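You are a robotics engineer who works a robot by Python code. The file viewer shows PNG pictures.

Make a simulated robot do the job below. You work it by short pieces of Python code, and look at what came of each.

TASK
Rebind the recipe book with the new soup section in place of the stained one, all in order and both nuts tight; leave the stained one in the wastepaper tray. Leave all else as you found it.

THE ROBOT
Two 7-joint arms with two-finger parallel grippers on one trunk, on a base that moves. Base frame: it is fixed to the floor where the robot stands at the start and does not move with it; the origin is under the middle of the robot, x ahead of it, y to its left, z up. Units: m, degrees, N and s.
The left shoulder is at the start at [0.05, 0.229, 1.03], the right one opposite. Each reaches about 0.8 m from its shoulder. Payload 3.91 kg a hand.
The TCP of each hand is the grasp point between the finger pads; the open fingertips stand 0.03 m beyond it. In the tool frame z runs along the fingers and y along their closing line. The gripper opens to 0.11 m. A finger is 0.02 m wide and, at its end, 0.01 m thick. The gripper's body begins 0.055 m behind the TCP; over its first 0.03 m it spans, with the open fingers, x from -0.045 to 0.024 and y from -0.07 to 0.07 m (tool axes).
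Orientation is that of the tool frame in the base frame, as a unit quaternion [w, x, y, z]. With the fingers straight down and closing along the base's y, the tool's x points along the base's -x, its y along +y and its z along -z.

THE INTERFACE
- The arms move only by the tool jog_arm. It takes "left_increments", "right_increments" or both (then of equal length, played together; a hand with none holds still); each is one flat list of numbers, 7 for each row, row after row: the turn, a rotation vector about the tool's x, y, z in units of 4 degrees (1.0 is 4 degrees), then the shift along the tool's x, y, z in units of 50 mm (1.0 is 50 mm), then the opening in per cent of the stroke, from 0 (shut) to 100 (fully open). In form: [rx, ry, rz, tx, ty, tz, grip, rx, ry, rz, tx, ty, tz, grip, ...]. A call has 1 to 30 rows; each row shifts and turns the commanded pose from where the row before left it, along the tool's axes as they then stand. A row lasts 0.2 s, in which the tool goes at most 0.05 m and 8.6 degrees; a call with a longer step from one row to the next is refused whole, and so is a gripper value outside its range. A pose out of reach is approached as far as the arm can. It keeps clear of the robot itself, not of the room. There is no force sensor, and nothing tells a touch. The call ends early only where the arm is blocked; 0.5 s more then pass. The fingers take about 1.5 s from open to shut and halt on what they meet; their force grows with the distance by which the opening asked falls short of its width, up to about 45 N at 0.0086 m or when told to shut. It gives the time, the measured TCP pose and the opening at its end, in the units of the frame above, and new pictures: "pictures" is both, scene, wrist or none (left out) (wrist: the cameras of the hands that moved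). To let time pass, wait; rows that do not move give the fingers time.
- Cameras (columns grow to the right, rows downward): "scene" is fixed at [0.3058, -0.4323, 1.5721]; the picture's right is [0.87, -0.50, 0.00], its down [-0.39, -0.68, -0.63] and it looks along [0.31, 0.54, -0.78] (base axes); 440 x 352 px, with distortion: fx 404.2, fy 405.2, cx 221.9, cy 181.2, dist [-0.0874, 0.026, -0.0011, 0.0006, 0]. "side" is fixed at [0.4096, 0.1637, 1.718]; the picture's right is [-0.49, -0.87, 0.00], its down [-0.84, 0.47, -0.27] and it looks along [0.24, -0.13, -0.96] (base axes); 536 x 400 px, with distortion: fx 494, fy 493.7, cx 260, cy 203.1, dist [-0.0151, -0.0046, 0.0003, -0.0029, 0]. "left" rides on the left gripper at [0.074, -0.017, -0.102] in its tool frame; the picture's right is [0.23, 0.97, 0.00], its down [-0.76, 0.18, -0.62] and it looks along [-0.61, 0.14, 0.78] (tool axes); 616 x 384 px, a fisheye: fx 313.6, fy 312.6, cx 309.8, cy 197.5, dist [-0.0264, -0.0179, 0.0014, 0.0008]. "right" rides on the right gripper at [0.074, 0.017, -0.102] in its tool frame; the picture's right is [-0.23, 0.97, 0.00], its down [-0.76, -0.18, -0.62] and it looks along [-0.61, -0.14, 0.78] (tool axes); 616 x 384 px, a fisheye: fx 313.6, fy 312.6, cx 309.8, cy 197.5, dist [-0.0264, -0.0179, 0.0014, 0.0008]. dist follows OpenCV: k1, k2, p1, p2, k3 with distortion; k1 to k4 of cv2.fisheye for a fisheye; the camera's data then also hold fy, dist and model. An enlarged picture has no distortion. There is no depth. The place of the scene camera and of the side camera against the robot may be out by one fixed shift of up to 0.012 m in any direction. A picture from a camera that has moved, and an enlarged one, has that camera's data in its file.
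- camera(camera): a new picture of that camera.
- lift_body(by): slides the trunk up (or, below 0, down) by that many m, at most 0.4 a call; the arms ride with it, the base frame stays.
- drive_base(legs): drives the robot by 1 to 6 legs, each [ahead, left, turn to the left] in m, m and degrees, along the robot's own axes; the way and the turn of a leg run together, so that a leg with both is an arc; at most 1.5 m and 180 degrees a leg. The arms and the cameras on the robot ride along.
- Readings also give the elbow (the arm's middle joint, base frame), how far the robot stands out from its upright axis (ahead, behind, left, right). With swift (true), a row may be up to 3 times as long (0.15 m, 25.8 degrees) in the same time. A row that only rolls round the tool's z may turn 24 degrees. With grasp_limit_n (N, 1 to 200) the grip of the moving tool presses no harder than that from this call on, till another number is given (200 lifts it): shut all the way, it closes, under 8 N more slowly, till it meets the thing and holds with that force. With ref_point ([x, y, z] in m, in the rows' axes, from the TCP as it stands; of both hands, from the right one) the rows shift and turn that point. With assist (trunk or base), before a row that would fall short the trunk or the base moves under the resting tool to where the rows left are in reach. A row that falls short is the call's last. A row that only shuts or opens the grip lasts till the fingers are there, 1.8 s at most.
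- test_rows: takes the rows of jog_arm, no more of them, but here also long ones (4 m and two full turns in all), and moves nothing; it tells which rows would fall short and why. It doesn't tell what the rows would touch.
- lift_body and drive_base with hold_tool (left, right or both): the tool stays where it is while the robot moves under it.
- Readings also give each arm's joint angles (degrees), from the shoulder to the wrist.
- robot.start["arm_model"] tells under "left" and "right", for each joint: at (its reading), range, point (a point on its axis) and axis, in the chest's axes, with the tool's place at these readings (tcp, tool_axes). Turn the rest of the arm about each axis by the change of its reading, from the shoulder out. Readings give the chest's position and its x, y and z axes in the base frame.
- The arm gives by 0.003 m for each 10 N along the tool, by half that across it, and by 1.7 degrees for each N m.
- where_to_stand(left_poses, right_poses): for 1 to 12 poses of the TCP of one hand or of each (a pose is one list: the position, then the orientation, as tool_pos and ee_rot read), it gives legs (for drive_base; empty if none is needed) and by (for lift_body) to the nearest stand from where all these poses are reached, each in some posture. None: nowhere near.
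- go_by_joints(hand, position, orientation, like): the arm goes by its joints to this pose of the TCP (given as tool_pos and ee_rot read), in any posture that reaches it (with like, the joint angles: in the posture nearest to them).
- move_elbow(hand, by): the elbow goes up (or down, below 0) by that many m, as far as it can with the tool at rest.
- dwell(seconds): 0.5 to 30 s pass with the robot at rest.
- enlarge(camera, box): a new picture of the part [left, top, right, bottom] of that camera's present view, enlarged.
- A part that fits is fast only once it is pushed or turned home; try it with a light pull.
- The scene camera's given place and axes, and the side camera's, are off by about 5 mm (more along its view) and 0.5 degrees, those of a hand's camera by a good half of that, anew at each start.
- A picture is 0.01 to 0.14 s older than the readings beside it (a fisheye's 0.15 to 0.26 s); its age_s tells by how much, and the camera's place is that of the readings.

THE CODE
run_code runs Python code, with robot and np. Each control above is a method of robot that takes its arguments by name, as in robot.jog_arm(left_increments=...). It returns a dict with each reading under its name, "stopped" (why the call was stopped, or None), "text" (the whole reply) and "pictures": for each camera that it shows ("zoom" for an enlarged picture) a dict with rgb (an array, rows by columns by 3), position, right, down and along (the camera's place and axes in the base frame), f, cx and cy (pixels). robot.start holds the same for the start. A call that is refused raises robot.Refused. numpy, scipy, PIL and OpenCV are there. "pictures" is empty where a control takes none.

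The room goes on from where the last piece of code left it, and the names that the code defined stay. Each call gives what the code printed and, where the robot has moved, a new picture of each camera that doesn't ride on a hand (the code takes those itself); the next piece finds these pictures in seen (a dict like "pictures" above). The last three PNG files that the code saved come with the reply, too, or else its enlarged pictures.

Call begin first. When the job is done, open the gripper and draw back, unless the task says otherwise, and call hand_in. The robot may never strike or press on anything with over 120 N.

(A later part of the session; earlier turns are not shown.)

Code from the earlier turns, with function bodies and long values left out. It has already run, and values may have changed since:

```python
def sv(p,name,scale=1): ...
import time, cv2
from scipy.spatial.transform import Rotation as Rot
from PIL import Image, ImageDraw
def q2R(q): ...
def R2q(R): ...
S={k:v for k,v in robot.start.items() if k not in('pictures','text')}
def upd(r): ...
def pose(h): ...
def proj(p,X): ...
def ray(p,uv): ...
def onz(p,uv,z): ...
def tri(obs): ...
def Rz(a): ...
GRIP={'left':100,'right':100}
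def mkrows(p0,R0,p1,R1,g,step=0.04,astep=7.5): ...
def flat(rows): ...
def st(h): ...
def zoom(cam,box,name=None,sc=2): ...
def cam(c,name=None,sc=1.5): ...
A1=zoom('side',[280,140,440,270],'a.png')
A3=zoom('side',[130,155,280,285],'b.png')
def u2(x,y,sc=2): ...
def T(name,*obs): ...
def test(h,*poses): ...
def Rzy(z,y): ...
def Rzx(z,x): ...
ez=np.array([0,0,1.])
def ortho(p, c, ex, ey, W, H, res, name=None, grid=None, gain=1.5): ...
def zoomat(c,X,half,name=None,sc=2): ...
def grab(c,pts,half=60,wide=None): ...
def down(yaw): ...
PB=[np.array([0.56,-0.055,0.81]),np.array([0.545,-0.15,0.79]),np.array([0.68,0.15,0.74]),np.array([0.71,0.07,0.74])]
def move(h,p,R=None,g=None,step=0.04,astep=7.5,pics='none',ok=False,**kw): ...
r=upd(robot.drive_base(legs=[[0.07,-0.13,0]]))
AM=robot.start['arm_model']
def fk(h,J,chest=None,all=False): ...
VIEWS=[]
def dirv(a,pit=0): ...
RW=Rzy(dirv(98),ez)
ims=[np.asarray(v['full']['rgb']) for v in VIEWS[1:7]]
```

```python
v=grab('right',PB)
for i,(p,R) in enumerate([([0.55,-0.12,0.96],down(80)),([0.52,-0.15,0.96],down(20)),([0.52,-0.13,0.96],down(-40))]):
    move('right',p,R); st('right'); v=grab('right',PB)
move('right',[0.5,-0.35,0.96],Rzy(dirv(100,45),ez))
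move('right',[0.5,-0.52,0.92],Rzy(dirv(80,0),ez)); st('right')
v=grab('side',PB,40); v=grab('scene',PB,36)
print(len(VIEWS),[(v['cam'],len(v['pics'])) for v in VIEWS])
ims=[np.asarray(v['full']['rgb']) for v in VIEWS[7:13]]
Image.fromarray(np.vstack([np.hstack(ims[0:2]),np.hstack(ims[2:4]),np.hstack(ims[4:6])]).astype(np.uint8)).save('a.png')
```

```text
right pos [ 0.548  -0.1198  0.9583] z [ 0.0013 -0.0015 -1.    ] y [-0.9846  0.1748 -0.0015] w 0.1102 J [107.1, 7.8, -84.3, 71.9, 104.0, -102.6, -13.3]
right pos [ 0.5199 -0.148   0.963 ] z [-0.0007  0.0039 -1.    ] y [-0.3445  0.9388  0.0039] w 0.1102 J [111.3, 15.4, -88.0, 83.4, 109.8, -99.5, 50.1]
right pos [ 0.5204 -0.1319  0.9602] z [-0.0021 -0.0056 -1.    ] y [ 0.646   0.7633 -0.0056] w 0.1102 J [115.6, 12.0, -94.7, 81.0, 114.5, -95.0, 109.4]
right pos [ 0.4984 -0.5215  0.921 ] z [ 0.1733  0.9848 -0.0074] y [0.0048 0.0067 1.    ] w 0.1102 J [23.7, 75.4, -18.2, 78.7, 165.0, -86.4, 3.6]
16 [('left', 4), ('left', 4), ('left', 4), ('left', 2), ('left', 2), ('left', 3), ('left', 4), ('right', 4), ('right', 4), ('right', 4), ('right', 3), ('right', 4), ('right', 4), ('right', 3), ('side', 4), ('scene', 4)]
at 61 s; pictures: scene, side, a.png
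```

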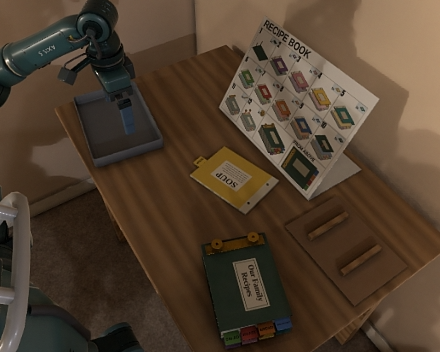

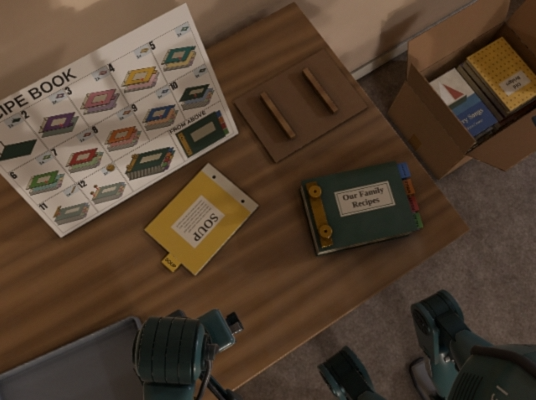

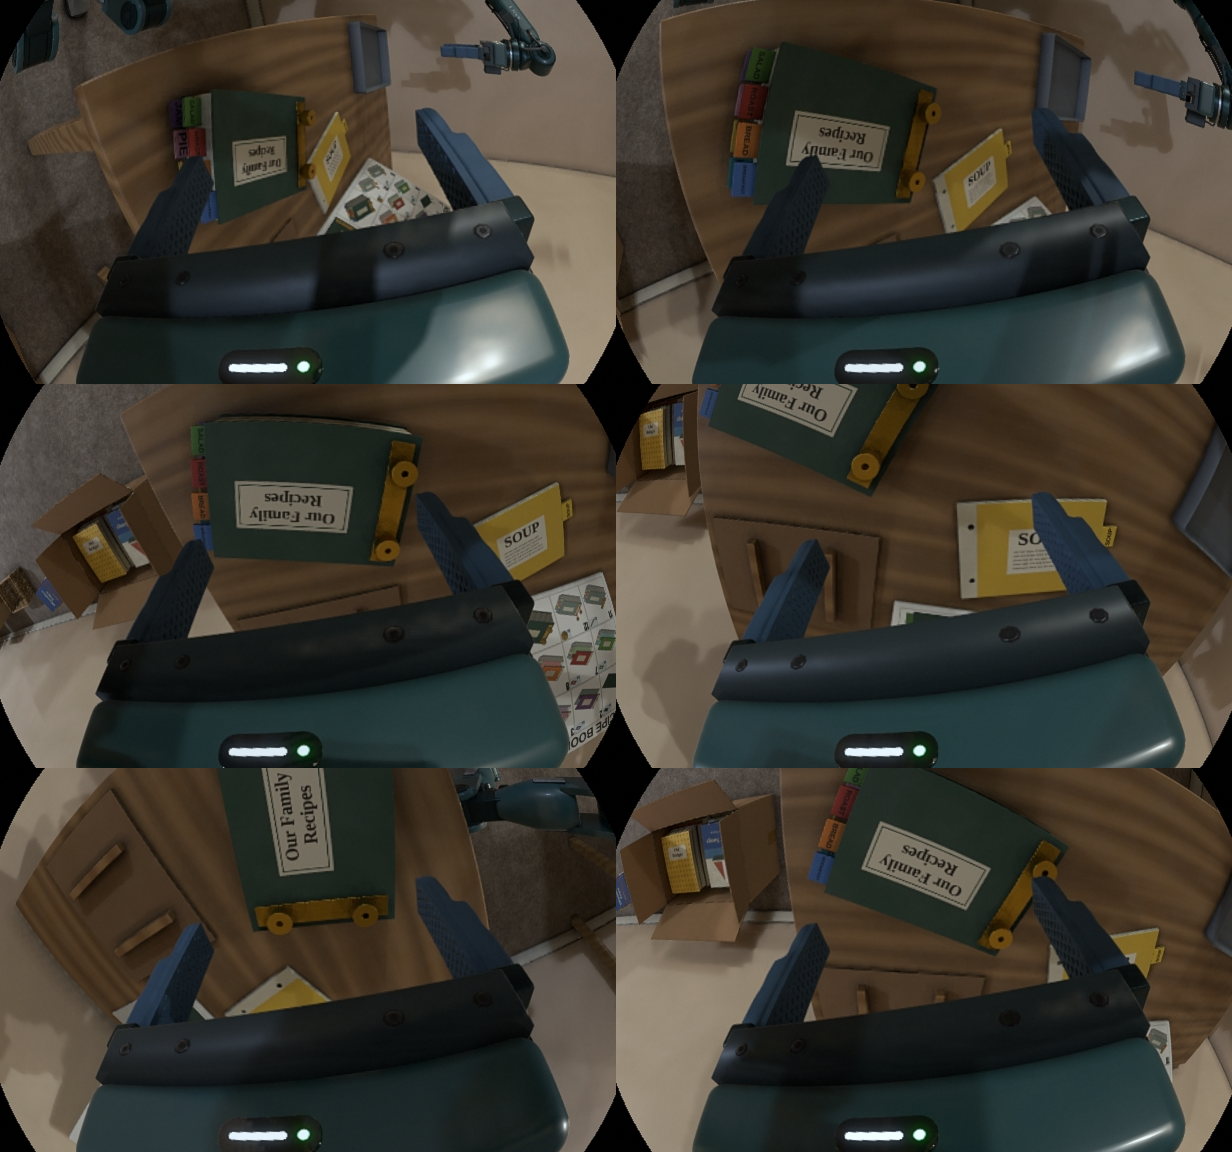

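```python
from scipy.optimize import least_squares
FE={}
def gray(im): return cv2.cvtColor(im,cv2.COLOR_RGB2GRAY).astype(np.float32)
RES=0.00025
def addf(n,p,uv,z,size=0.014,dz=0.018):
    X=onz(p,u2(*uv),z); FE[n]={'X':X+[0,0,dz],'T':gray(ortho(p,X,[1,0,0],[0,1,0],size,size,RES)),'size':size}
for n,uv in dict(L1=(378,320),L2=(706,249),L3=(748,394),L4=(417,466),O=(447,348),y=(665,305),R=(503,393),s=(640,367)).items(): addf(n,A1,uv,0.778,0.018)
addf('nf',A1,(260,313),0.802,0.016); addf('nn',A1,(325,554),0.802,0.016)
for n,uv in dict(h1=(590,132),h2=(764,281),M1=(513,243),M2=(657,367),M3=(473,567),M4=(329,438),S=(590,382),P=(495,495),tab=(327,655)).items(): addf(n,A3,uv,0.729,0.016)
CAL={c:np.zeros(6) for c in('left','right','side','scene')}
def cfix(p,c,dv=None,cal=None):
    # apply mount correction (in the camera's own axes) 
    k=CAL[c] if cal is None else cal
    B=np.stack([p['right'],p['down'],p['along']],1).astype(float); o=np.array(p['position'],float)
    o2=o+B@k[:3]; B2=B@Rot.from_rotvec(k[3:]).as_matrix()
    if dv is not None:
        Rv=Rot.from_rotvec(dv[3:6]).as_matrix(); ctr=dv[6:9]
        o2=ctr+Rv@(o2-ctr)+dv[:3]; B2=Rv@B2
    q=dict(p); q['position']=o2; q['right'],q['down'],q['along']=B2[:,0],B2[:,1],B2[:,2]; return q
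def findf(p,X,Tm,search):
    uv=proj(p,X)[0]; H,W=p['rgb'].shape[:2]
    if not(8<uv[0]<W-8 and 8<uv[1]<H-8): return None
    sz=Tm.shape[0]*RES+2*search
    G=gray(ortho(p,X,[1,0,0],[0,1,0],sz,sz,RES))
    m=cv2.matchTemplate(G,Tm,cv2.TM_CCOEFF_NORMED); _,sc,_,(x,y)=cv2.minMaxLoc(m)
    if not(0<x<m.shape[1]-1 and 0<y<m.shape[0]-1): return None
    dx=0.5*(m[y,x-1]-m[y,x+1])/(m[y,x-1]-2*m[y,x]+m[y,x+1]); dy=0.5*(m[y-1,x]-m[y+1,x])/(m[y-1,x]-2*m[y,x]+m[y+1,x])
    Y=X+np.array([(x+dx-(m.shape[1]-1)/2)*RES,-(y+dy-(m.shape[0]-1)/2)*RES,0])
    return proj(p,Y)[0],sc,Y
def allobs(search,thr=0.8):
    O=[]
    for i,v in enumerate(VIEWS):
        for n,f in FE.items():
            best=None
            for j,p in enumerate(v['pics']+[v['full']]):
                r=findf(cfix(p,v['cam']),f['X'],f['T'],search)
                if r and r[1]>thr:
                    s=r[1]-(0.1 if p is v['full'] else 0)
                    if best is None or s>best[0]: best=(s,p,r[0],r[2])
            if best: O.append((i,n,best[1],best[2],best[0],best[3]))
    return O
def BA(O):
    names=list(FE); cams=list(CAL); nv=len(VIEWS)
    dirs=[]
    for i,n,p,uv,s,Y in O:
        o,d=ray(p,uv); B=np.stack([p['right'],p['down'],p['along']],1); dirs.append(B.T@d)
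    def res(x,full=False):
        cal=x[:24].reshape(4,6); dv=x[24:24+6*nv].reshape(nv,6); P=x[24+6*nv:].reshape(-1,3); r=[]; cache={}
        for (i,n,p,uv,s,Y),dc in zip(O,dirs):
            v=VIEWS[i]
            if i not in cache:
                q=cfix(v['full'],v['cam'],np.r_[dv[i],v['pose'][0]] if v['pose'] else None,cal[cams.index(v['cam'])])
                cache[i]=(q['position'],np.stack([q['right'],q['down'],q['along']],1))
            o,B=cache[i]; e=B.T@(P[names.index(n)]-o); e=e-dc*(e@dc)
            r.append(e/(0.0003 if p is v['full'] else 0.00015))
        if full: return np.array(r)
        sg=np.array([[.003]*3+[.005]*3]*2+[[.012]*3+[.01]*3]*2)
        return np.r_[np.ravel(r),(cal/sg).ravel(),(dv/np.array([.0006]*3+[.003]*3)).ravel(),((P-P0)/0.1).ravel()]
    P0=np.array([FE[n]['X'] for n in names])
    x0=np.r_[np.ravel([CAL[c] for c in cams]),np.zeros(6*nv),P0.ravel()]
    s=least_squares(res,x0,loss='soft_l1',f_scale=2,x_scale=0.001,max_nfev=40)
    x=s.x
    for k,c in enumerate(cams): CAL[c]=x[6*k:6*k+6]
    for n,P in zip(names,x[24+6*nv:].reshape(-1,3)): FE[n]['X']=P
    return x,np.linalg.norm(res(x,True),axis=1)
t=time.time()
O=allobs(0.014); print(len(O),time.time()-t)
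x,e=BA(O); print(np.percentile(e,[50,75,90,100]),time.time()-t)
for c in CAL: print(c,CAL[c][:3]*1000,np.degrees(CAL[c][3:]))
for n in FE: print(n,FE[n]['X'],sum(o[1]==n for o in O))
```

```text
226 3.8312265872955322
[ 0.462   0.7371  1.1694 43.8333] 15.093334197998047
left [ 0.3387 -1.9936  0.9143] [-0.0805 -0.1218 -0.3847]
right [ 0.3542  1.5599 -3.1137] [ 0.3241 -0.1114 -0.2002]
side [-5.8934 -5.5531  5.3888] [-0.2073  0.28    0.068 ]
scene [ 6.4204 -4.2057 15.9576] [ 0.3729 -0.1378 -0.328 ]
L1 [ 0.585  -0.0998  0.7956] 15
L2 [ 0.5531 -0.2048  0.7959] 12
L3 [ 0.5059 -0.1896  0.7958] 10
L4 [ 0.5379 -0.0851  0.7956] 14
O [ 0.5661 -0.1141  0.7957] 15
y [ 0.5438 -0.1829  0.7958] 11
R [ 0.5447 -0.1217  0.7957] 13
s [ 0.5304 -0.1645  0.7958] 12
nf [ 0.6016 -0.0629  0.8159] 15
nn [ 0.5256 -0.0402  0.8159] 12
h1 [0.7451 0.0841 0.7465] 9
h2 [0.6702 0.0584 0.7463] 11
M1 [0.7232 0.1254 0.7471] 11
M2 [0.6619 0.1038 0.747 ] 14
M3 [0.6323 0.1879 0.7469] 13
M4 [0.6937 0.2092 0.7471] 10
S [0.6682 0.1255 0.747 ] 13
P [0.65   0.1706 0.747 ] 10
tab [0.63   0.2421 0.747 ] 6
at 61 s; pictures: none, as the robot has not moved
```

```python
O=allobs(0.004); x,e=BA(O); O=[o for o,ee in zip(O,e) if ee<3]; x,e=BA(O); print(len(O),np.percentile(e,[50,75,90,100]))
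for c in CAL: print(c,CAL[c][:3]*1000,np.degrees(CAL[c][3:]))
for n in FE: print(n,FE[n]['X'],sum(o[1]==n for o in O))
dv=x[24:24+6*len(VIEWS)].reshape(-1,6); print(np.c_[dv[:,:3]*1000,np.degrees(dv[:,3:])].round(2))
nf=FE['nf']['X'].copy(); nn=FE['nn']['X'].copy(); print(np.linalg.norm(nf-nn),np.linalg.norm(FE['h1']['X']-FE['h2']['X']))
bv=(nf-nn)*[1,1,0]; bv/=np.linalg.norm(bv); bu=np.array([bv[1],-bv[0],0]); print(bu,bv,np.degrees(np.arctan2(bu[1],bu[0])))
pm=(nf+nn)/2
ortho(cfix(A1,'side'),[*(pm+bu*0.09)[:2],0.7957],bu,bv,0.26,0.18,0.00025,'a.png',0.01,1.8)
h1=FE['h1']['X'].copy();h2=FE['h2']['X'].copy(); sv_=(h2-h1)*[1,1,0]; sv_/=np.linalg.norm(sv_); su=np.array([sv_[1],-sv_[0],0]); hm=(h1+h2)/2; print(su,np.degrees(np.arctan2(su[1],su[0])))
ortho(cfix(A3,'side'),[*(hm+su*0.09)[:2],0.747],su,sv_,0.26,0.18,0.00025,'b.png',0.01,1.8);
```

```text
200 [0.3258 0.4763 0.6468 1.3279]
left [ 0.3278 -1.6402  0.0394] [-0.0881 -0.1588 -0.3105]
right [ 0.425   1.3363 -4.4534] [ 0.2328 -0.1545 -0.1439]
side [-6.4869 -6.5958  2.1095] [-0.2563  0.2914  0.1555]
scene [ 6.7289 -4.4041 12.9278] [ 0.3978 -0.1493 -0.2151]
L1 [ 0.5851 -0.1     0.7956] 15
L2 [ 0.5528 -0.2053  0.7958] 11
L3 [ 0.5055 -0.1899  0.7959] 10
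L4 [ 0.5378 -0.0851  0.7957] 14
O [ 0.5661 -0.1142  0.7957] 15
y [ 0.5435 -0.1833  0.7958] 11
R [ 0.5446 -0.1218  0.7957] 13
s [ 0.5301 -0.1648  0.7958] 12
nf [ 0.6017 -0.063   0.8161] 15
nn [ 0.5255 -0.0401  0.8161] 11
h1 [0.7459 0.0845 0.7464] 8
h2 [0.6706 0.0586 0.7464] 9
M1 [0.724  0.1258 0.7471] 7
M2 [0.6623 0.1043 0.747 ] 10
M3 [0.6328 0.1888 0.7471] 9
M4 [0.6945 0.21   0.7471] 7
S [0.6687 0.126  0.747 ] 11
P [0.6505 0.1714 0.7472] 8
tab [0.6306 0.2433 0.747 ] 4
[[-0.36 -1.69 -0.78 -0.01 -0.   -0.21]
 [ 1.    0.49  1.2  -0.03 -0.11 -0.13]
 [ 0.27  0.58 -0.09  0.18 -0.08 -0.27]
 [ 0.5  -0.04 -1.3   0.09 -0.04 -0.39]
 [-0.05 -0.21 -0.29 -0.09  0.    0.19]
 [-0.29  0.75  1.85  0.07  0.05  1.36]
 [ 0.89  2.13  0.02  0.11 -0.22  0.85]
 [-0.2   0.5   0.12 -0.01  0.07 -0.02]
 [-0.19 -3.08  0.21  0.15  0.03 -0.02]
 [-0.06  0.4   0.23  0.42  0.11 -0.02]
 [-1.63 -1.08 -0.51 -0.21  0.22 -0.12]
 [-2.47  1.39  0.38  0.02 -0.03 -0.59]
 [ 0.65 -0.4  -0.07 -0.18 -0.07  0.2 ]
 [ 0.34 -1.38 -0.36 -0.47 -0.03  2.15]
 [ 0.   -0.    0.   -0.    0.    0.  ]
 [-0.   -0.    0.   -0.    0.    0.  ]]
0.07953735441810089 0.07960133864873073
[-0.2883 -0.9576  0.    ] [ 0.9576 -0.2883 -0.    ] -106.75340521226043
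[-0.3251  0.9457  0.    ] 108.97005145115563
at 61 s; pictures: a.png, b.png
```

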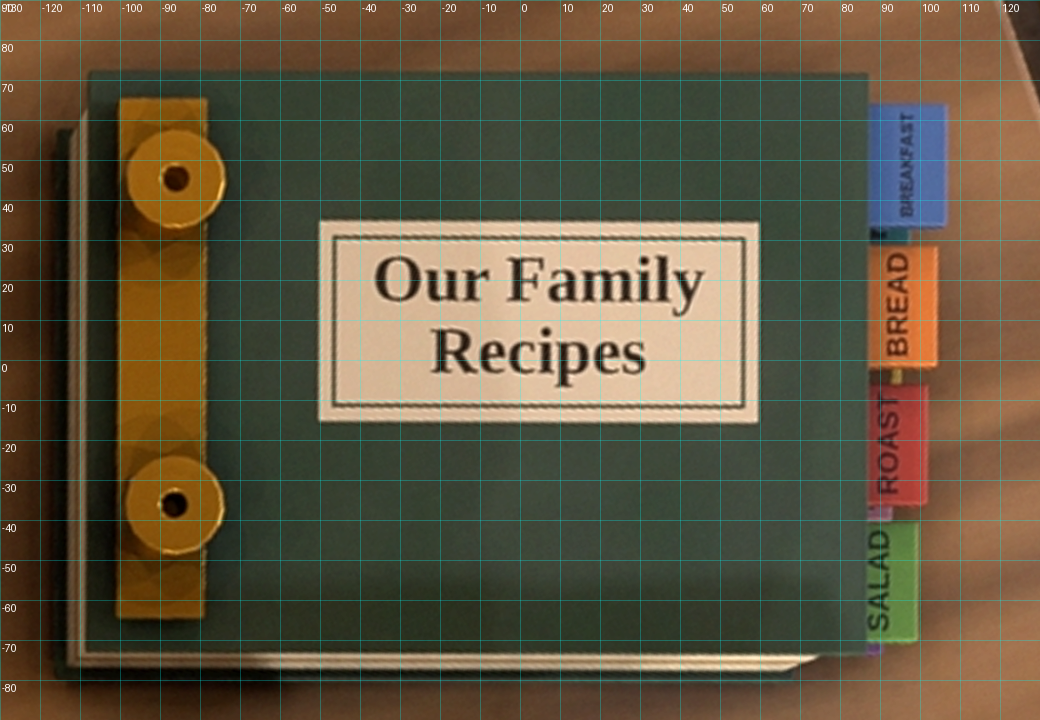

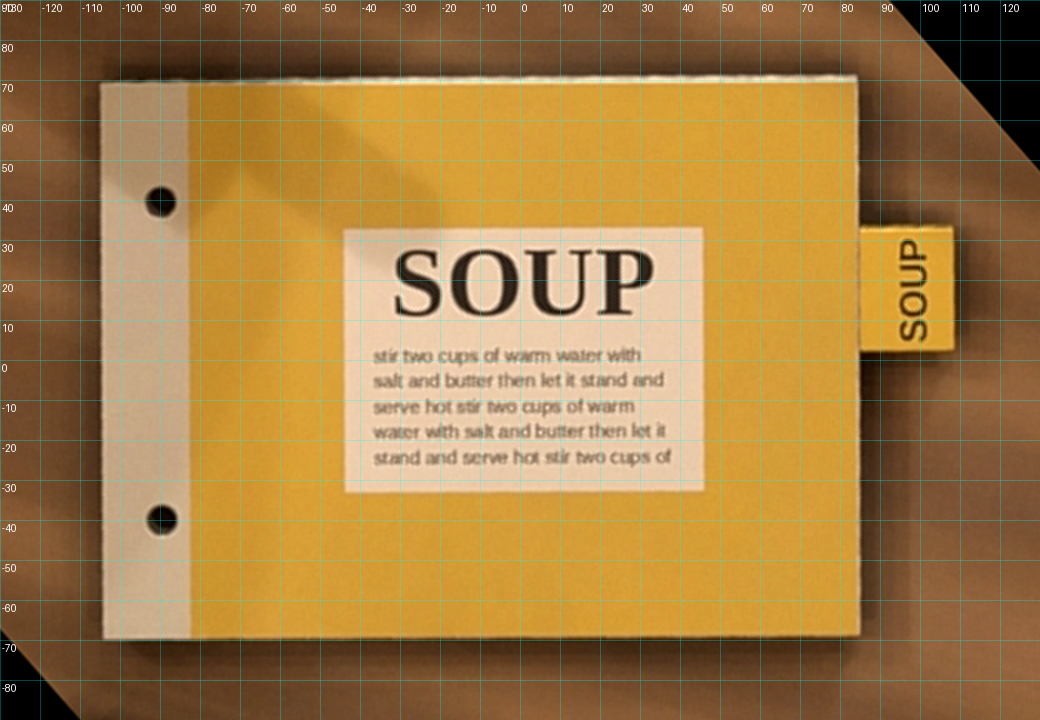

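```python
def settle(s=0.6): return upd(robot.dwell(seconds=s))
def camc(c,name=None,sc=1.5): return cfix(cam(c,name,sc),c)
def zc(c,X,half,name=None,sc=1.5):
    p=camc(c); uv=proj(p,X)[0]; H,W=p['rgb'].shape[:2]
    x=np.clip(uv[0],half,W-half); y=np.clip(uv[1],min(half,H/2),max(H-half,H/2))
    return cfix(zoom(c,[x-half,max(0,y-half),x+half,min(H,y+half)],name,sc),c)
move('right',[0.5,-0.38,0.92],Rzx(dirv(90,0),-ez)) if False else None
settle()
p,R=pose('right')
z=zc('right',p+R@[0.01,0.06,0],90)
ortho(z,p+R@[0.01,0.06,-0.01],R[:,2],R[:,1],0.12,0.06,0.00012,'a.png',0.005,2.5)
z=zc('right',p+R@[0.01,-0.06,0],90)
ortho(z,p+R@[0.01,-0.06,-0.01],R[:,2],R[:,1],0.12,0.06,0.00012,'b.png',0.005,2.5)
print(Rzx(dirv(90),ez))
test('right',([0.5,-0.25,0.93],Rzx(dirv(90),-ez)))
test('right',([0.5,-0.25,0.93],Rzx(dirv(90),ez)))
```

```text
[[ 0.  1.  0.]
 [ 0. -0.  1.]
 [ 1.  0. -0.]]
every row is in reach
every row is in reach
at 61 s; pictures: scene, side, a.png, b.png
```

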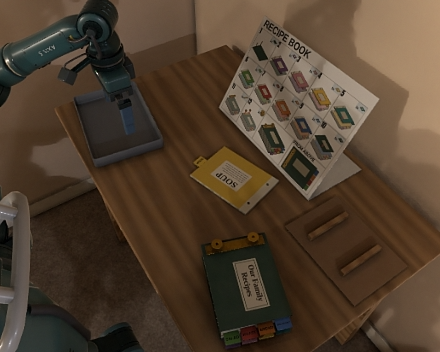

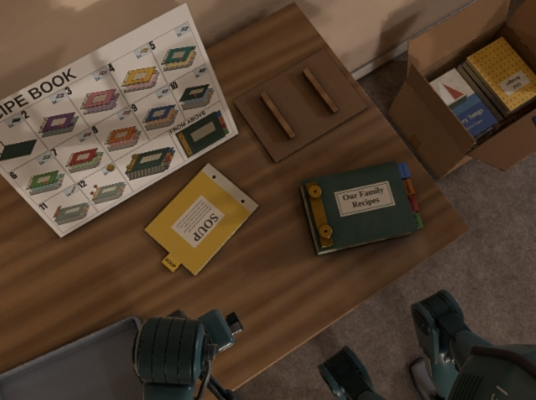

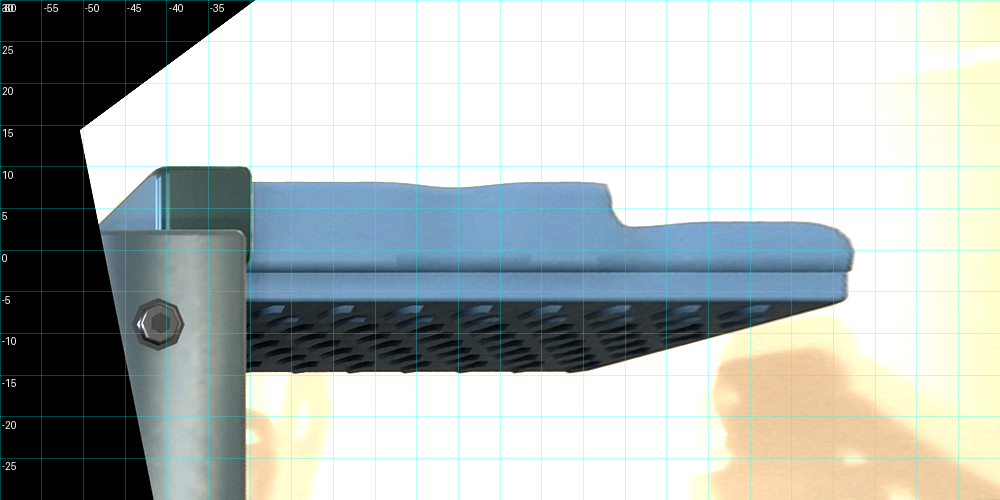

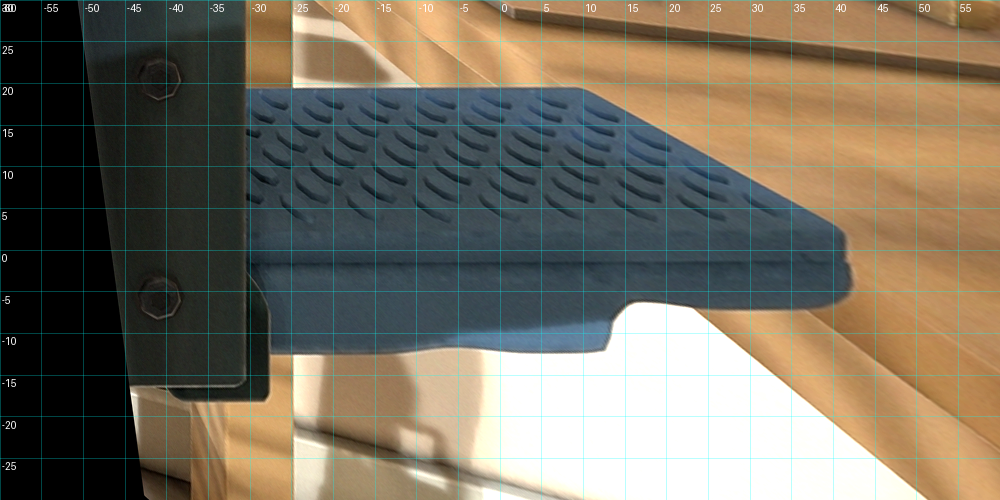

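```python
PB2=[pm*[1,1,0]+[0,0,0.81],nn,nf,FE['O']['X'],FE['s']['X'],FE['S']['X'],FE['h2']['X']]
move('left',[0.5,0.05,0.95],down(0))
for i,(p,y) in enumerate([([0.54,-0.05,0.9],-30),([0.56,-0.06,0.88],60),([0.56,-0.08,0.89],150),([0.58,-0.06,0.88],240),([0.62,0.1,0.86],255),([0.64,0.1,0.86],100),([0.66,0.1,0.86],10)]):
    if i==4: move('left',[0.6,0.08,0.9],down(y))
    if i==5: move('left',[0.62,0.1,0.88],down(180))
    move('left',p,down(y)); settle(0.8); st('left'); v=grab('left',PB2); v['settled']=True
ims=[np.asarray(v['full']['rgb']) for v in VIEWS[-6:]]
Image.fromarray(np.vstack([np.hstack(ims[0:2]),np.hstack(ims[2:4]),np.hstack(ims[4:6])]).astype(np.uint8)).save('a.png')
p,R=pose('left')
z=zc('left',p+R@[0.01,0.06,0],90); FL1=z
ortho(z,p+R@[0.01,0.06,-0.01],R[:,2],R[:,1],0.12,0.06,0.00012,'b.png',0.005,2)
z=zc('left',p+R@[0.01,-0.06,0],90); FL2=z
ortho(z,p+R@[0.01,-0.06,-0.01],R[:,2],R[:,1],0.12,0.06,0.00012,'c.png',0.005,2);
```

```text
left pos [ 0.5405 -0.0506  0.8986] z [ 0.0063  0.0004 -1.    ] y [0.4969 0.8678 0.0035] w 0.1101 J [112.9, 24.1, -101.9, 90.0, -69.5, 87.9, -146.5]
left pos [ 0.5608 -0.0579  0.8812] z [-0.0037  0.0025 -1.    ] y [-0.8638  0.5038  0.0045] w 0.1101 J [117.2, 18.9, -113.1, 84.7, -62.7, 80.5, -62.2]
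left pos [ 0.5584 -0.0803  0.8915] z [-0.0005 -0.0019 -1.    ] y [-0.5003 -0.8659  0.0019] w 0.1101 J [125.7, 11.4, -124.4, 82.2, -49.9, 73.5, 23.7]
left pos [ 0.5805 -0.0611  0.8795] z [ 0.002  -0.0035 -1.    ] y [ 0.866  -0.5     0.0035] w 0.1101 J [123.9, 12.3, -126.9, 79.0, -50.2, 72.8, 109.5]
left pos [0.6208 0.0994 0.8609] z [ 0.004 -0.002 -1.   ] y [ 0.9661 -0.258   0.0044] w 0.1101 J [117.7, 31.8, -124.3, 75.8, -62.4, 78.9, 109.1]
left pos [0.6398 0.0995 0.8596] z [ 0.0015 -0.0013 -1.    ] y [-0.9836 -0.1803 -0.0013] w 0.1101 J [107.5, 32.5, -109.0, 69.2, -72.8, 86.6, -46.0]
left pos [0.6595 0.1006 0.8577] z [ 0.002   0.0002 -1.    ] y [-0.1714  0.9852 -0.0002] w 0.1101 J [103.8, 29.3, -103.7, 61.3, -76.3, 89.8, -139.7]
at 89 s; pictures: scene, side, a.png, b.png, c.png
```

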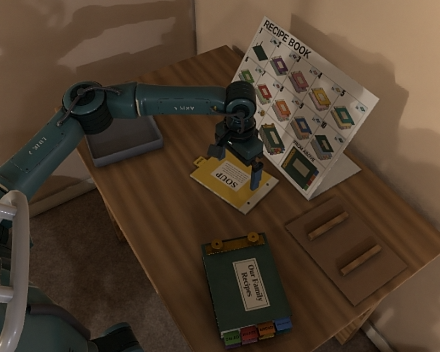

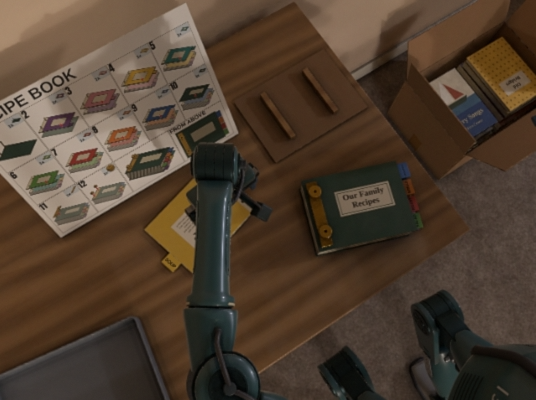

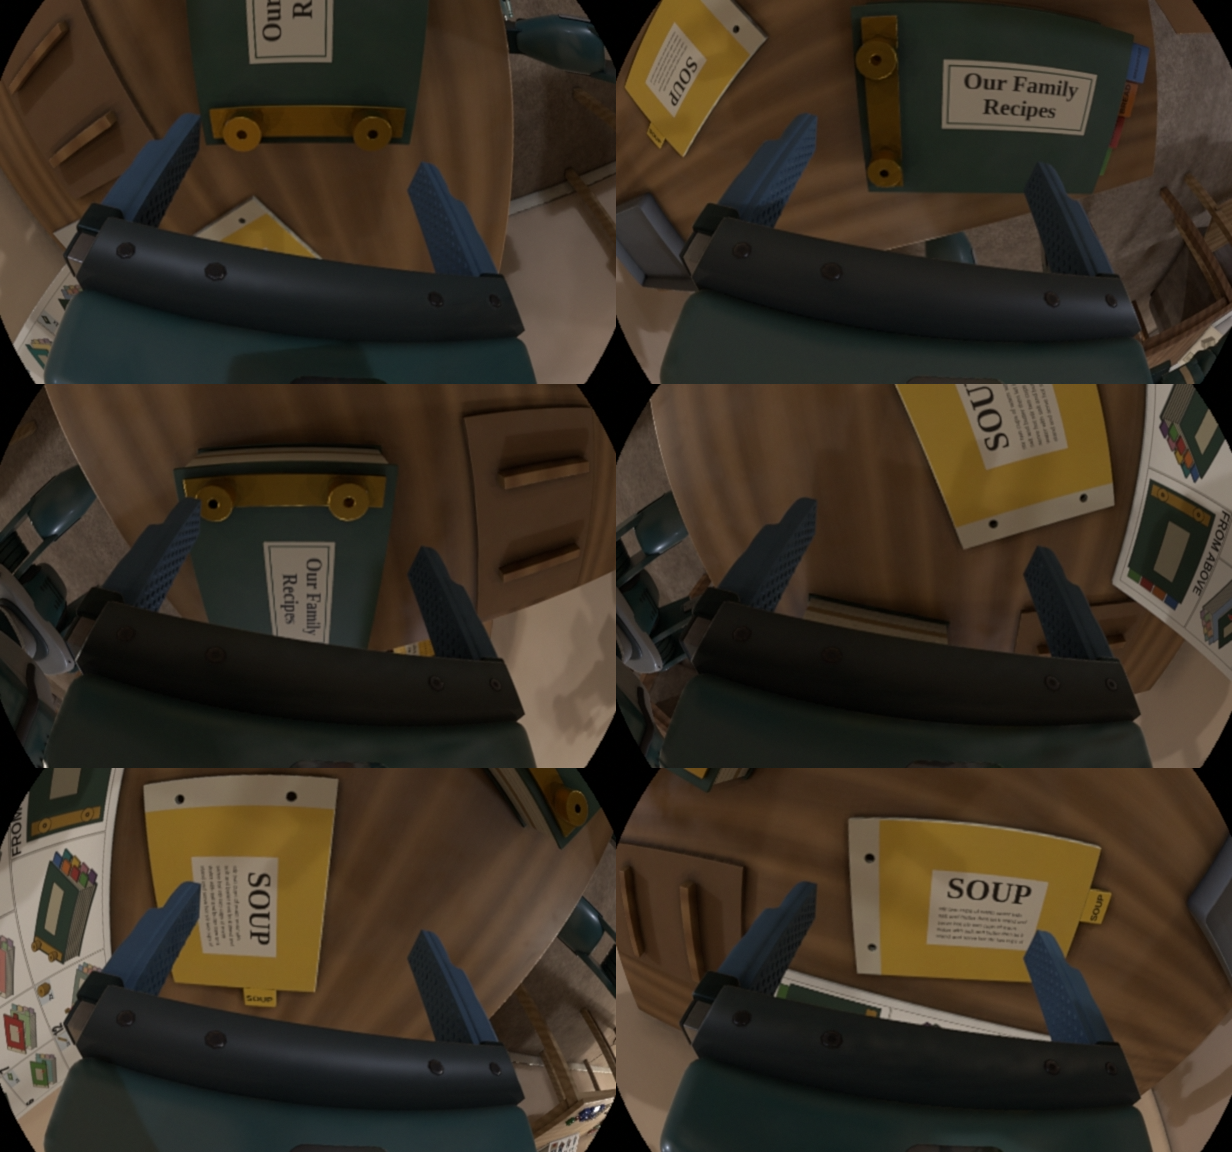

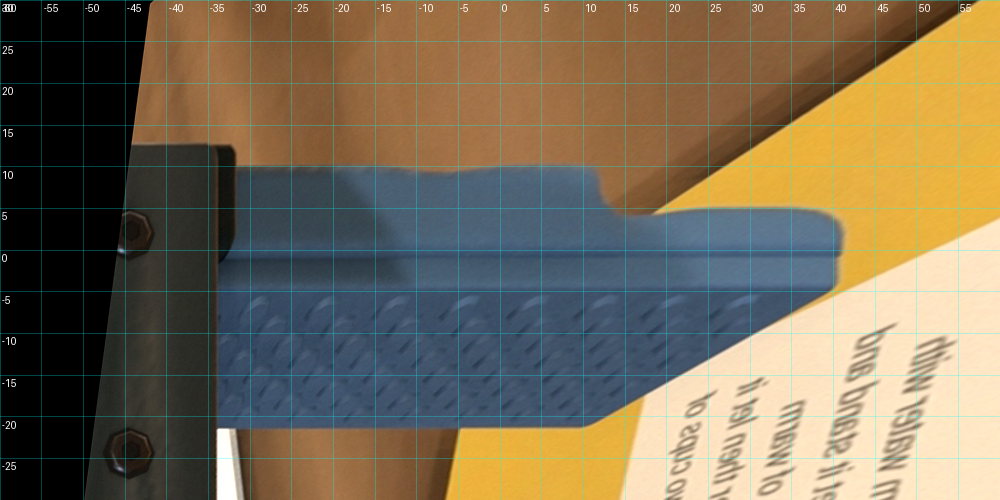

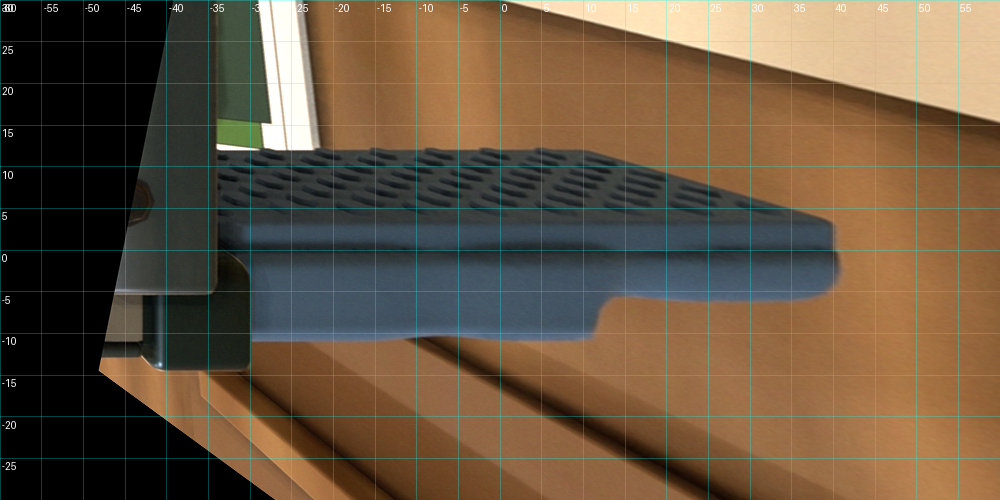

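```python
TIP={}
for h,pts in (('left',[(0.0303,0.0553),(0.0302,-0.0565)]),('right',[(0.0316,0.054),(0.0314,-0.0575)])):
    raw=cam(h); q=cfix(raw,h); p,R=pose(h); TIP[h]=[]
    B=np.stack([q['right'],q['down'],q['along']],1)
    for zz,yy in pts:
        d=B.T@(p+R@[0.01,yy,zz]-q['position']); TIP[h].append((raw,p,R,d/np.linalg.norm(d),np.sign(yy)))
move('left',[0.6,0.1,0.95],down(0)); move('left',[0.45,0.25,1.0],down(0))
for i,(p,R) in enumerate([([0.5,-0.38,0.88],Rzy(dirv(98,5),ez)),([0.55,-0.28,0.89],Rzy(dirv(98,12),ez)),([0.52,-0.2,0.92],Rzy(dirv(110,40),ez)),([0.53,-0.1,0.9],down(0)),([0.55,-0.1,0.9],down(80)),([0.55,-0.12,0.9],down(150))]):
    move('right',p,R); settle(0.8); st('right'); v=grab('right',PB2); v['settled']=True
move('right',[0.53,-0.15,0.95],down(30))
move('right',[0.5,-0.35,0.94],Rzy(dirv(100,45),ez)); st('right')
def BA(O):
    names=list(FE); cams=list(CAL); nv=len(VIEWS)
    dirs=[]
    for i,n,p,uv,s,Y in O:
        o,d=ray(p,uv); B=np.stack([p['right'],p['down'],p['along']],1); dirs.append(B.T@d)
    sv6=np.array([[.0005]*3+[.002]*3 if v.get('settled') else [.0015]*3+[.006,.006,.02] for v in VIEWS])
    def res(x,full=False):
        tp=x[-2:]; x=x[:-2]
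        cal=x[:24].reshape(4,6); dv=x[24:24+6*nv].reshape(nv,6); P=x[24+6*nv:].reshape(-1,3); r=[]; cache={}
        for (i,n,p,uv,s,Y),dc in zip(O,dirs):
            v=VIEWS[i]
            if i not in cache:
                q=cfix(v['full'],v['cam'],np.r_[dv[i],v['pose'][0]] if v['pose'] else None,cal[cams.index(v['cam'])])
                cache[i]=(q['position'],np.stack([q['right'],q['down'],q['along']],1))
            o,B=cache[i]; e=B.T@(P[names.index(n)]-o); e=e-dc*(e@dc)
            r.append(e/(0.0003 if p is v['full'] else 0.00015))
        if full: return np.array(r)
        for h in TIP:
            for raw,p,R,dc,sg in TIP[h]:
                q=cfix(raw,h,None,cal[cams.index(h)]); B=np.stack([q['right'],q['down'],q['along']],1)
                e=B.T@(p+R@[0.01,sg*tp[0],tp[1]]-q['position']); r.append((e-dc*(e@dc))/0.0002)
        sg=np.array([[.003]*3+[.005]*3]*2+[[.012]*3+[.01]*3]*2)
        return np.r_[np.ravel(r),(cal/sg).ravel(),(dv/sv6).ravel(),((P-P0)/0.1).ravel(),(tp-[0.0553,0.030])/0.0006,(np.linalg.norm(P[names.index('nf')]-P[names.index('nn')])-0.08)/0.0003]
    P0=np.array([FE[n]['X'] for n in names])
    x0=np.r_[np.ravel([CAL[c] for c in cams]),np.zeros(6*nv),P0.ravel(),0.0553,0.03]
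    s=least_squares(res,x0,loss='soft_l1',f_scale=2,x_scale=0.001,max_nfev=25)
    x=s.x
    for k,c in enumerate(cams): CAL[c]=x[6*k:6*k+6]
    for n,P in zip(names,x[24+6*nv:-2].reshape(-1,3)): FE[n]['X']=P
    return x,np.linalg.norm(res(x,True),axis=1)
```

```text
right pos [ 0.501  -0.3795  0.8801] z [-0.1365  0.9861 -0.0947] y [-0.0107  0.0942  0.9955] w 0.1102 J [32.0, 53.3, -19.8, 87.6, 142.0, -89.3, 14.6]
right pos [ 0.5482 -0.2814  0.8924] z [-0.1373  0.9692 -0.2046] y [-0.0298  0.2024  0.9788] w 0.1102 J [46.4, 41.1, -30.2, 86.9, 128.2, -81.9, 24.0]
right pos [ 0.5205 -0.1999  0.9162] z [-0.2576  0.7209 -0.6434] y [-0.217   0.6057  0.7655] w 0.1102 J [68.1, 33.0, -46.9, 91.5, 113.2, -91.1, 38.8]
right pos [ 0.531  -0.0994  0.9016] z [-0.002  0.002 -1.   ] y [-0.01    0.9999  0.002 ] w 0.1102 J [96.7, 6.6, -79.3, 78.6, 94.4, -102.5, 72.7]
right pos [ 0.5496 -0.1002  0.9006] z [-0.0002 -0.0028 -1.    ] y [-0.9844  0.176  -0.0002] w 0.1102 J [96.1, 5.1, -78.6, 73.4, 92.4, -103.3, -10.6]
right pos [ 0.551  -0.1192  0.8979] z [ 0.0025  0.0014 -1.    ] y [-0.5041 -0.8637 -0.0025] w 0.1102 J [97.8, 8.9, -80.8, 76.5, 95.1, -101.7, -80.8]
right pos [ 0.502  -0.3495  0.9426] z [-0.1241  0.6942 -0.709 ] y [-0.1233  0.6982  0.7052] w 0.1102 J [84.0, 62.1, -65.3, 97.0, 129.5, -88.0, 30.7]
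at 113 s; pictures: scene, side, 318_zoom.png, 319_zoom.png, 320_zoom.png
```

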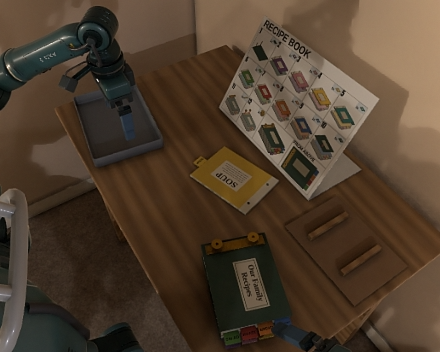

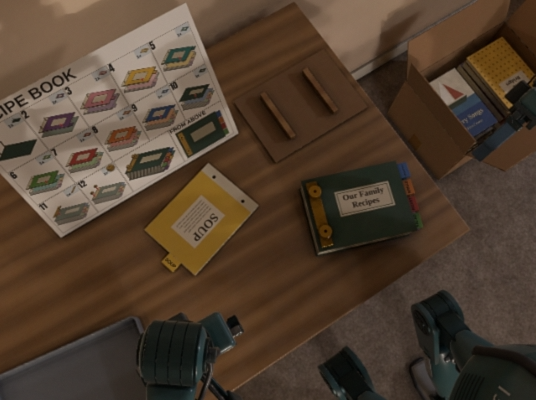

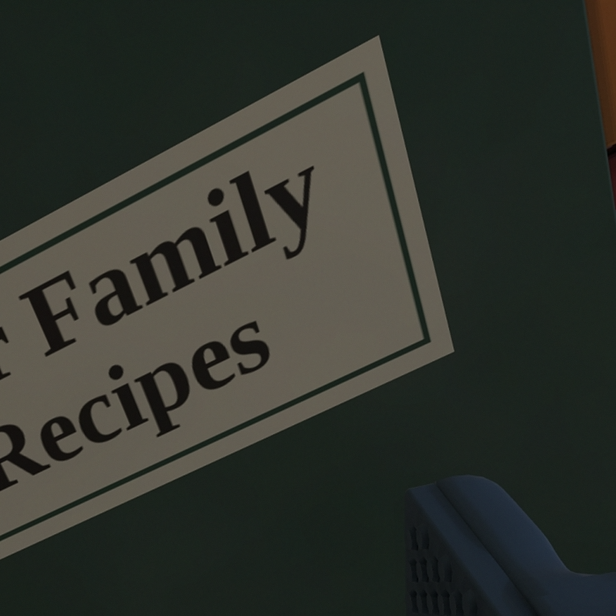

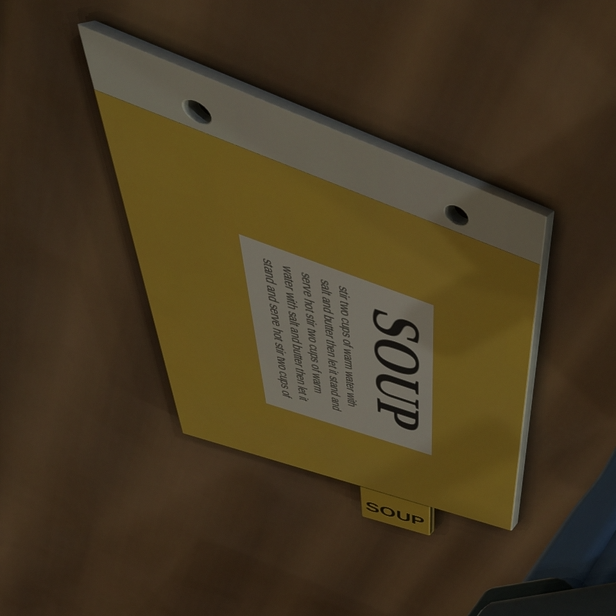

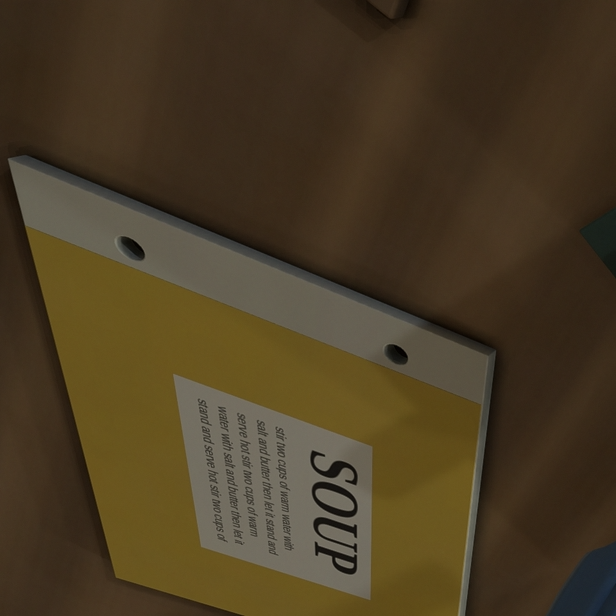

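```python
t=time.time()
O=allobs(0.005); x,e=BA(O); print(len(O),np.percentile(e,[50,75,90,100]),time.time()-t)
for c in CAL: print(c,CAL[c][:3]*1000,np.degrees(CAL[c][3:]))
for n in FE: print(n,FE[n]['X'],sum(o[1]==n for o in O))
dv=x[24:24+6*len(VIEWS)].reshape(-1,6); print(np.c_[dv[:,:3]*1000,np.degrees(dv[:,3:])].round(2)[16:]); print(x[-2:])
```

```text
363 [ 0.3733  0.6311  0.9819 44.0359] 35.48885464668274
left [ 0.6432 -1.7746 -0.4247] [-0.132  -0.2721 -0.3241]
right [ 2.0931  1.2822 -4.7975] [ 0.1574 -0.2154 -0.1658]
side [-7.0179 -6.542   1.5326] [-0.2182  0.3046  0.1822]
scene [ 6.2014 -5.1327 12.767 ] [ 0.3838 -0.0892 -0.2208]
L1 [ 0.5855 -0.1     0.7961] 25
L2 [ 0.5533 -0.2052  0.7963] 17
L3 [ 0.5059 -0.1898  0.7964] 17
L4 [ 0.5382 -0.0851  0.7962] 25
O [ 0.5665 -0.1142  0.7962] 25
y [ 0.5439 -0.1832  0.7964] 17
R [ 0.545  -0.1218  0.7962] 23
s [ 0.5305 -0.1648  0.7963] 19
nf [ 0.6022 -0.0629  0.8165] 25
nn [ 0.526  -0.0399  0.8165] 21
h1 [0.7465 0.0844 0.7468] 16
h2 [0.6713 0.0587 0.7468] 17
M1 [0.7247 0.1259 0.7473] 17
M2 [0.663  0.1043 0.7474] 20
M3 [0.6335 0.1887 0.7474] 20
M4 [0.6952 0.2101 0.7474] 15
S [0.6694 0.126  0.7475] 19
P [0.6512 0.1714 0.7474] 17
tab [0.6313 0.2433 0.7472] 8
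[[-0.26 -0.77  0.88  0.01 -0.06 -0.13]
 [ 1.43 -0.3  -0.5  -0.05 -0.06 -0.09]
 [ 0.86  2.03 -0.25  0.11 -0.08 -0.12]
 [ 0.31  0.59 -0.41  0.02 -0.06 -0.1 ]
 [-0.71  0.51  0.02  0.04  0.   -0.09]
 [-0.16 -0.71 -0.43 -0.04  0.   -0.01]
 [ 0.97 -0.54  1.17  0.04 -0.06 -0.06]
 [-0.35  0.04 -0.56 -0.04  0.14  0.04]
 [-0.79  0.29 -0.07 -0.05  0.09 -0.02]
 [-0.24  0.91 -0.28 -0.05  0.09 -0.08]
 [-0.14 -1.13 -0.18 -0.07  0.04 -0.08]
 [ 0.2  -0.34  0.26  0.13 -0.04 -0.06]
 [-2.44  0.64  0.98  0.02  0.05 -0.07]]
[0.0557 0.0305]
at 113 s; pictures: none, as the robot has not moved
```

```python
nf=FE['nf']['X'].copy(); nn=FE['nn']['X'].copy(); pm=(nf+nn)/2*[1,1,0]
bv=(nf-nn)*[1,1,0]; bv/=np.linalg.norm(bv); bu=np.array([bv[1],-bv[0],0]); ZT=0.7415
BOOK0=(pm.copy(),bu.copy(),bv.copy())
def Bk(u,v,z): return pm+bu*u+bv*v+ez*z
move('right',[0.5,-0.44,0.9],Rzy(dirv(80,0),ez))
move('right',[0.5,-0.42,0.785],Rzy(dirv(80,0),ez)); settle(); st('right')
z=zc('right',Bk(0.185,0,0.77),110)
ortho(z,Bk(0.199,0,0.77),bv,ez,0.18,0.08,0.00016,'a.png',0.005,1.8)
zs=zc('side',[0.53,-0.29,ZT],80)
ortho(zs,[0.53,-0.3,ZT],[0,-1,0],[1,0,0],0.2,0.32,0.0004,'b.png',0.02,1.8)
p,R=pose('left')
z=zc('right',p+R@[0,0,-0.08],45,'c.png'); 
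```

```text
right pos [ 0.4987 -0.4241  0.7837] z [0.1733 0.9849 0.0015] y [-0.0015 -0.0013  1.    ] w 0.1102 J [8.3, 52.9, -8.2, 85.9, 143.4, -78.4, -0.8]
at 117 s; pictures: scene, side, a.png, b.png, c.png
```

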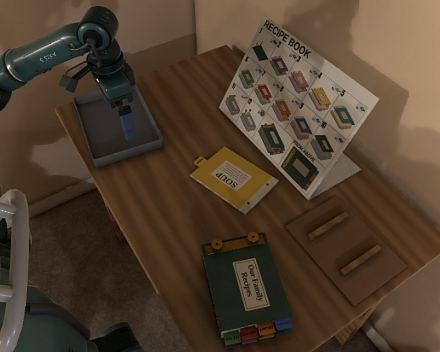

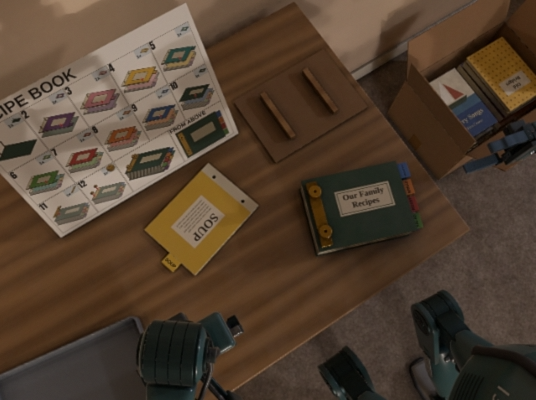

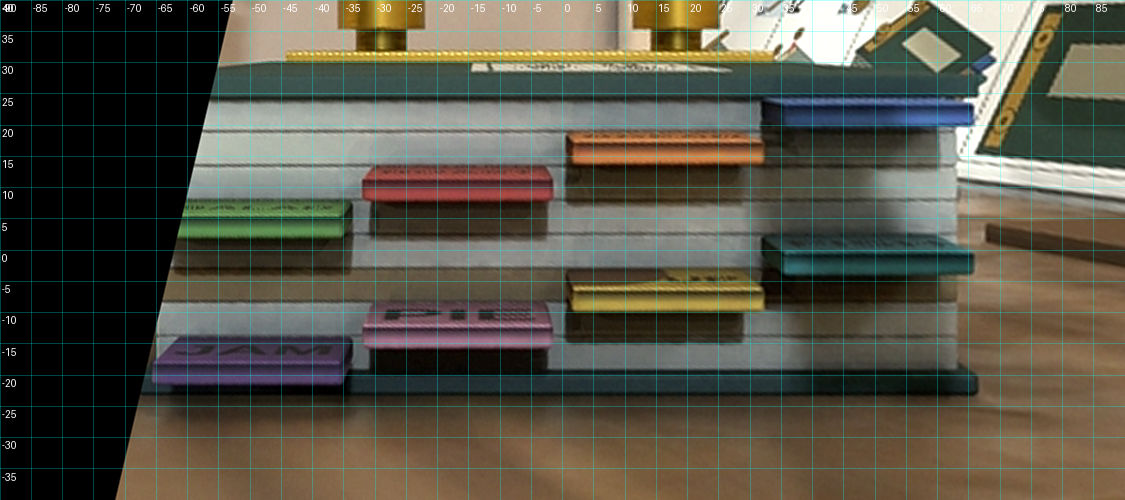

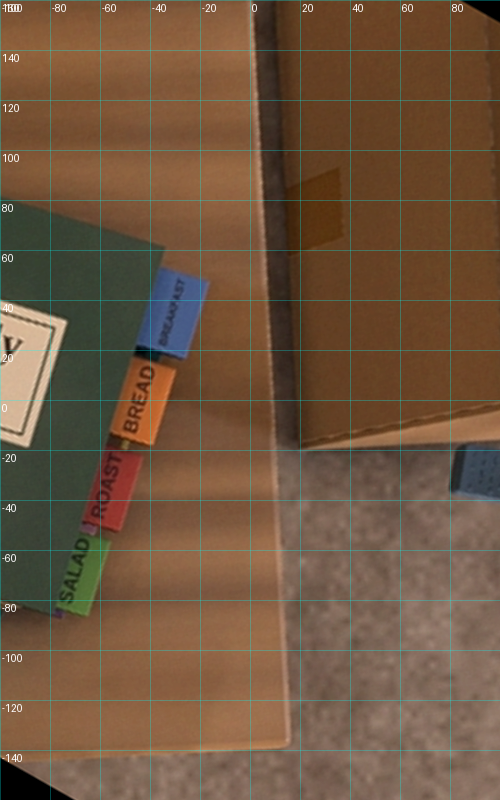

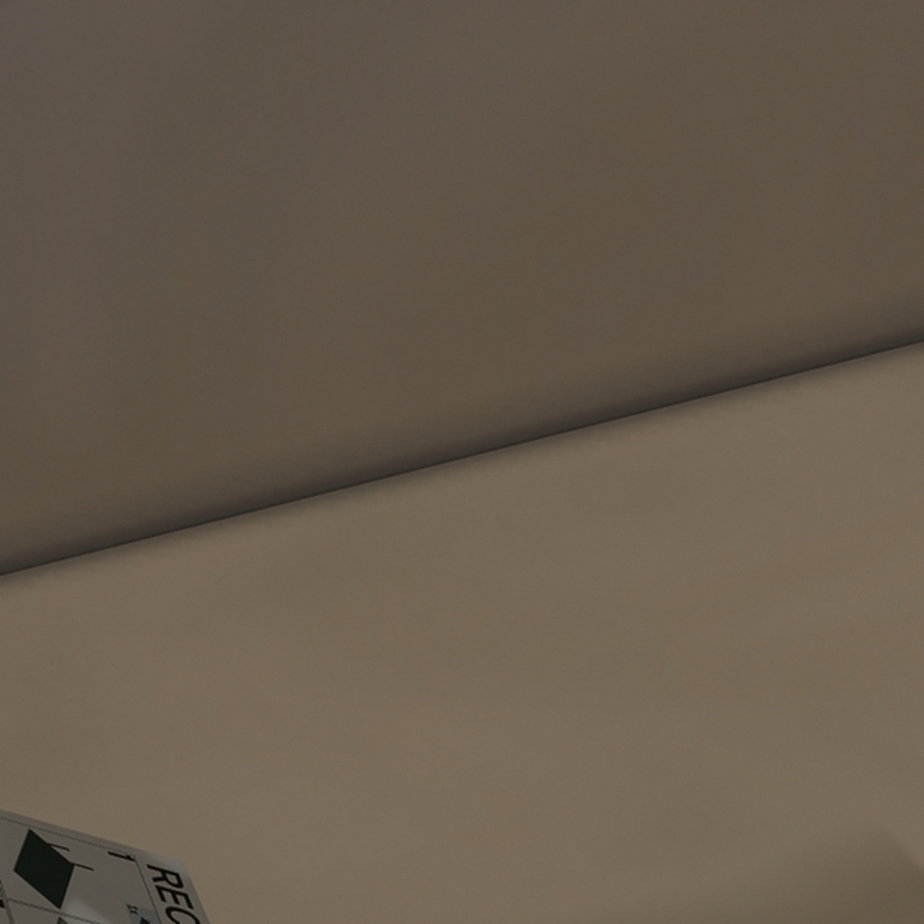

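```python
def G(w): return float(np.clip(w/0.11*100,0,100))
def grip(h,w,**kw):
    GRIP[h]=G(w); r=upd(robot.jog_arm(**{h+'_increments':[0,0,0,0,0,0,GRIP[h]]},pictures='none',**kw)); return r
z=zc('right',Bk(0,0,0.805),45); ortho(z,Bk(0,0,0.81),bv,ez,0.14,0.05,0.000125,'a.png',0.005,1.8)
move('left',[0.5,0.0,0.92],down(-25),g=G(0.045))
move('left',[nn[0],nn[1],0.87],down(-25)); settle(); st('left')
zc('left',nn,70,'b.png')
p,R=pose('left')
z=zc('right',p+R@[0,0,-0.07],70); ortho(z,p+R@[0,0,-0.07],-R[:,0],ez,0.24,0.24,0.00025,'c.png',0.01,1.8);
```

```text
left pos [ 0.5263 -0.04    0.8719] z [ 0.  0. -1.] y [0.4273 0.9041 0.    ] w 0.0454 J [108.3, 27.7, -100.1, 96.1, -74.0, 87.0, -138.8]
at 120 s; pictures: scene, side, a.png, b.png, c.png
```

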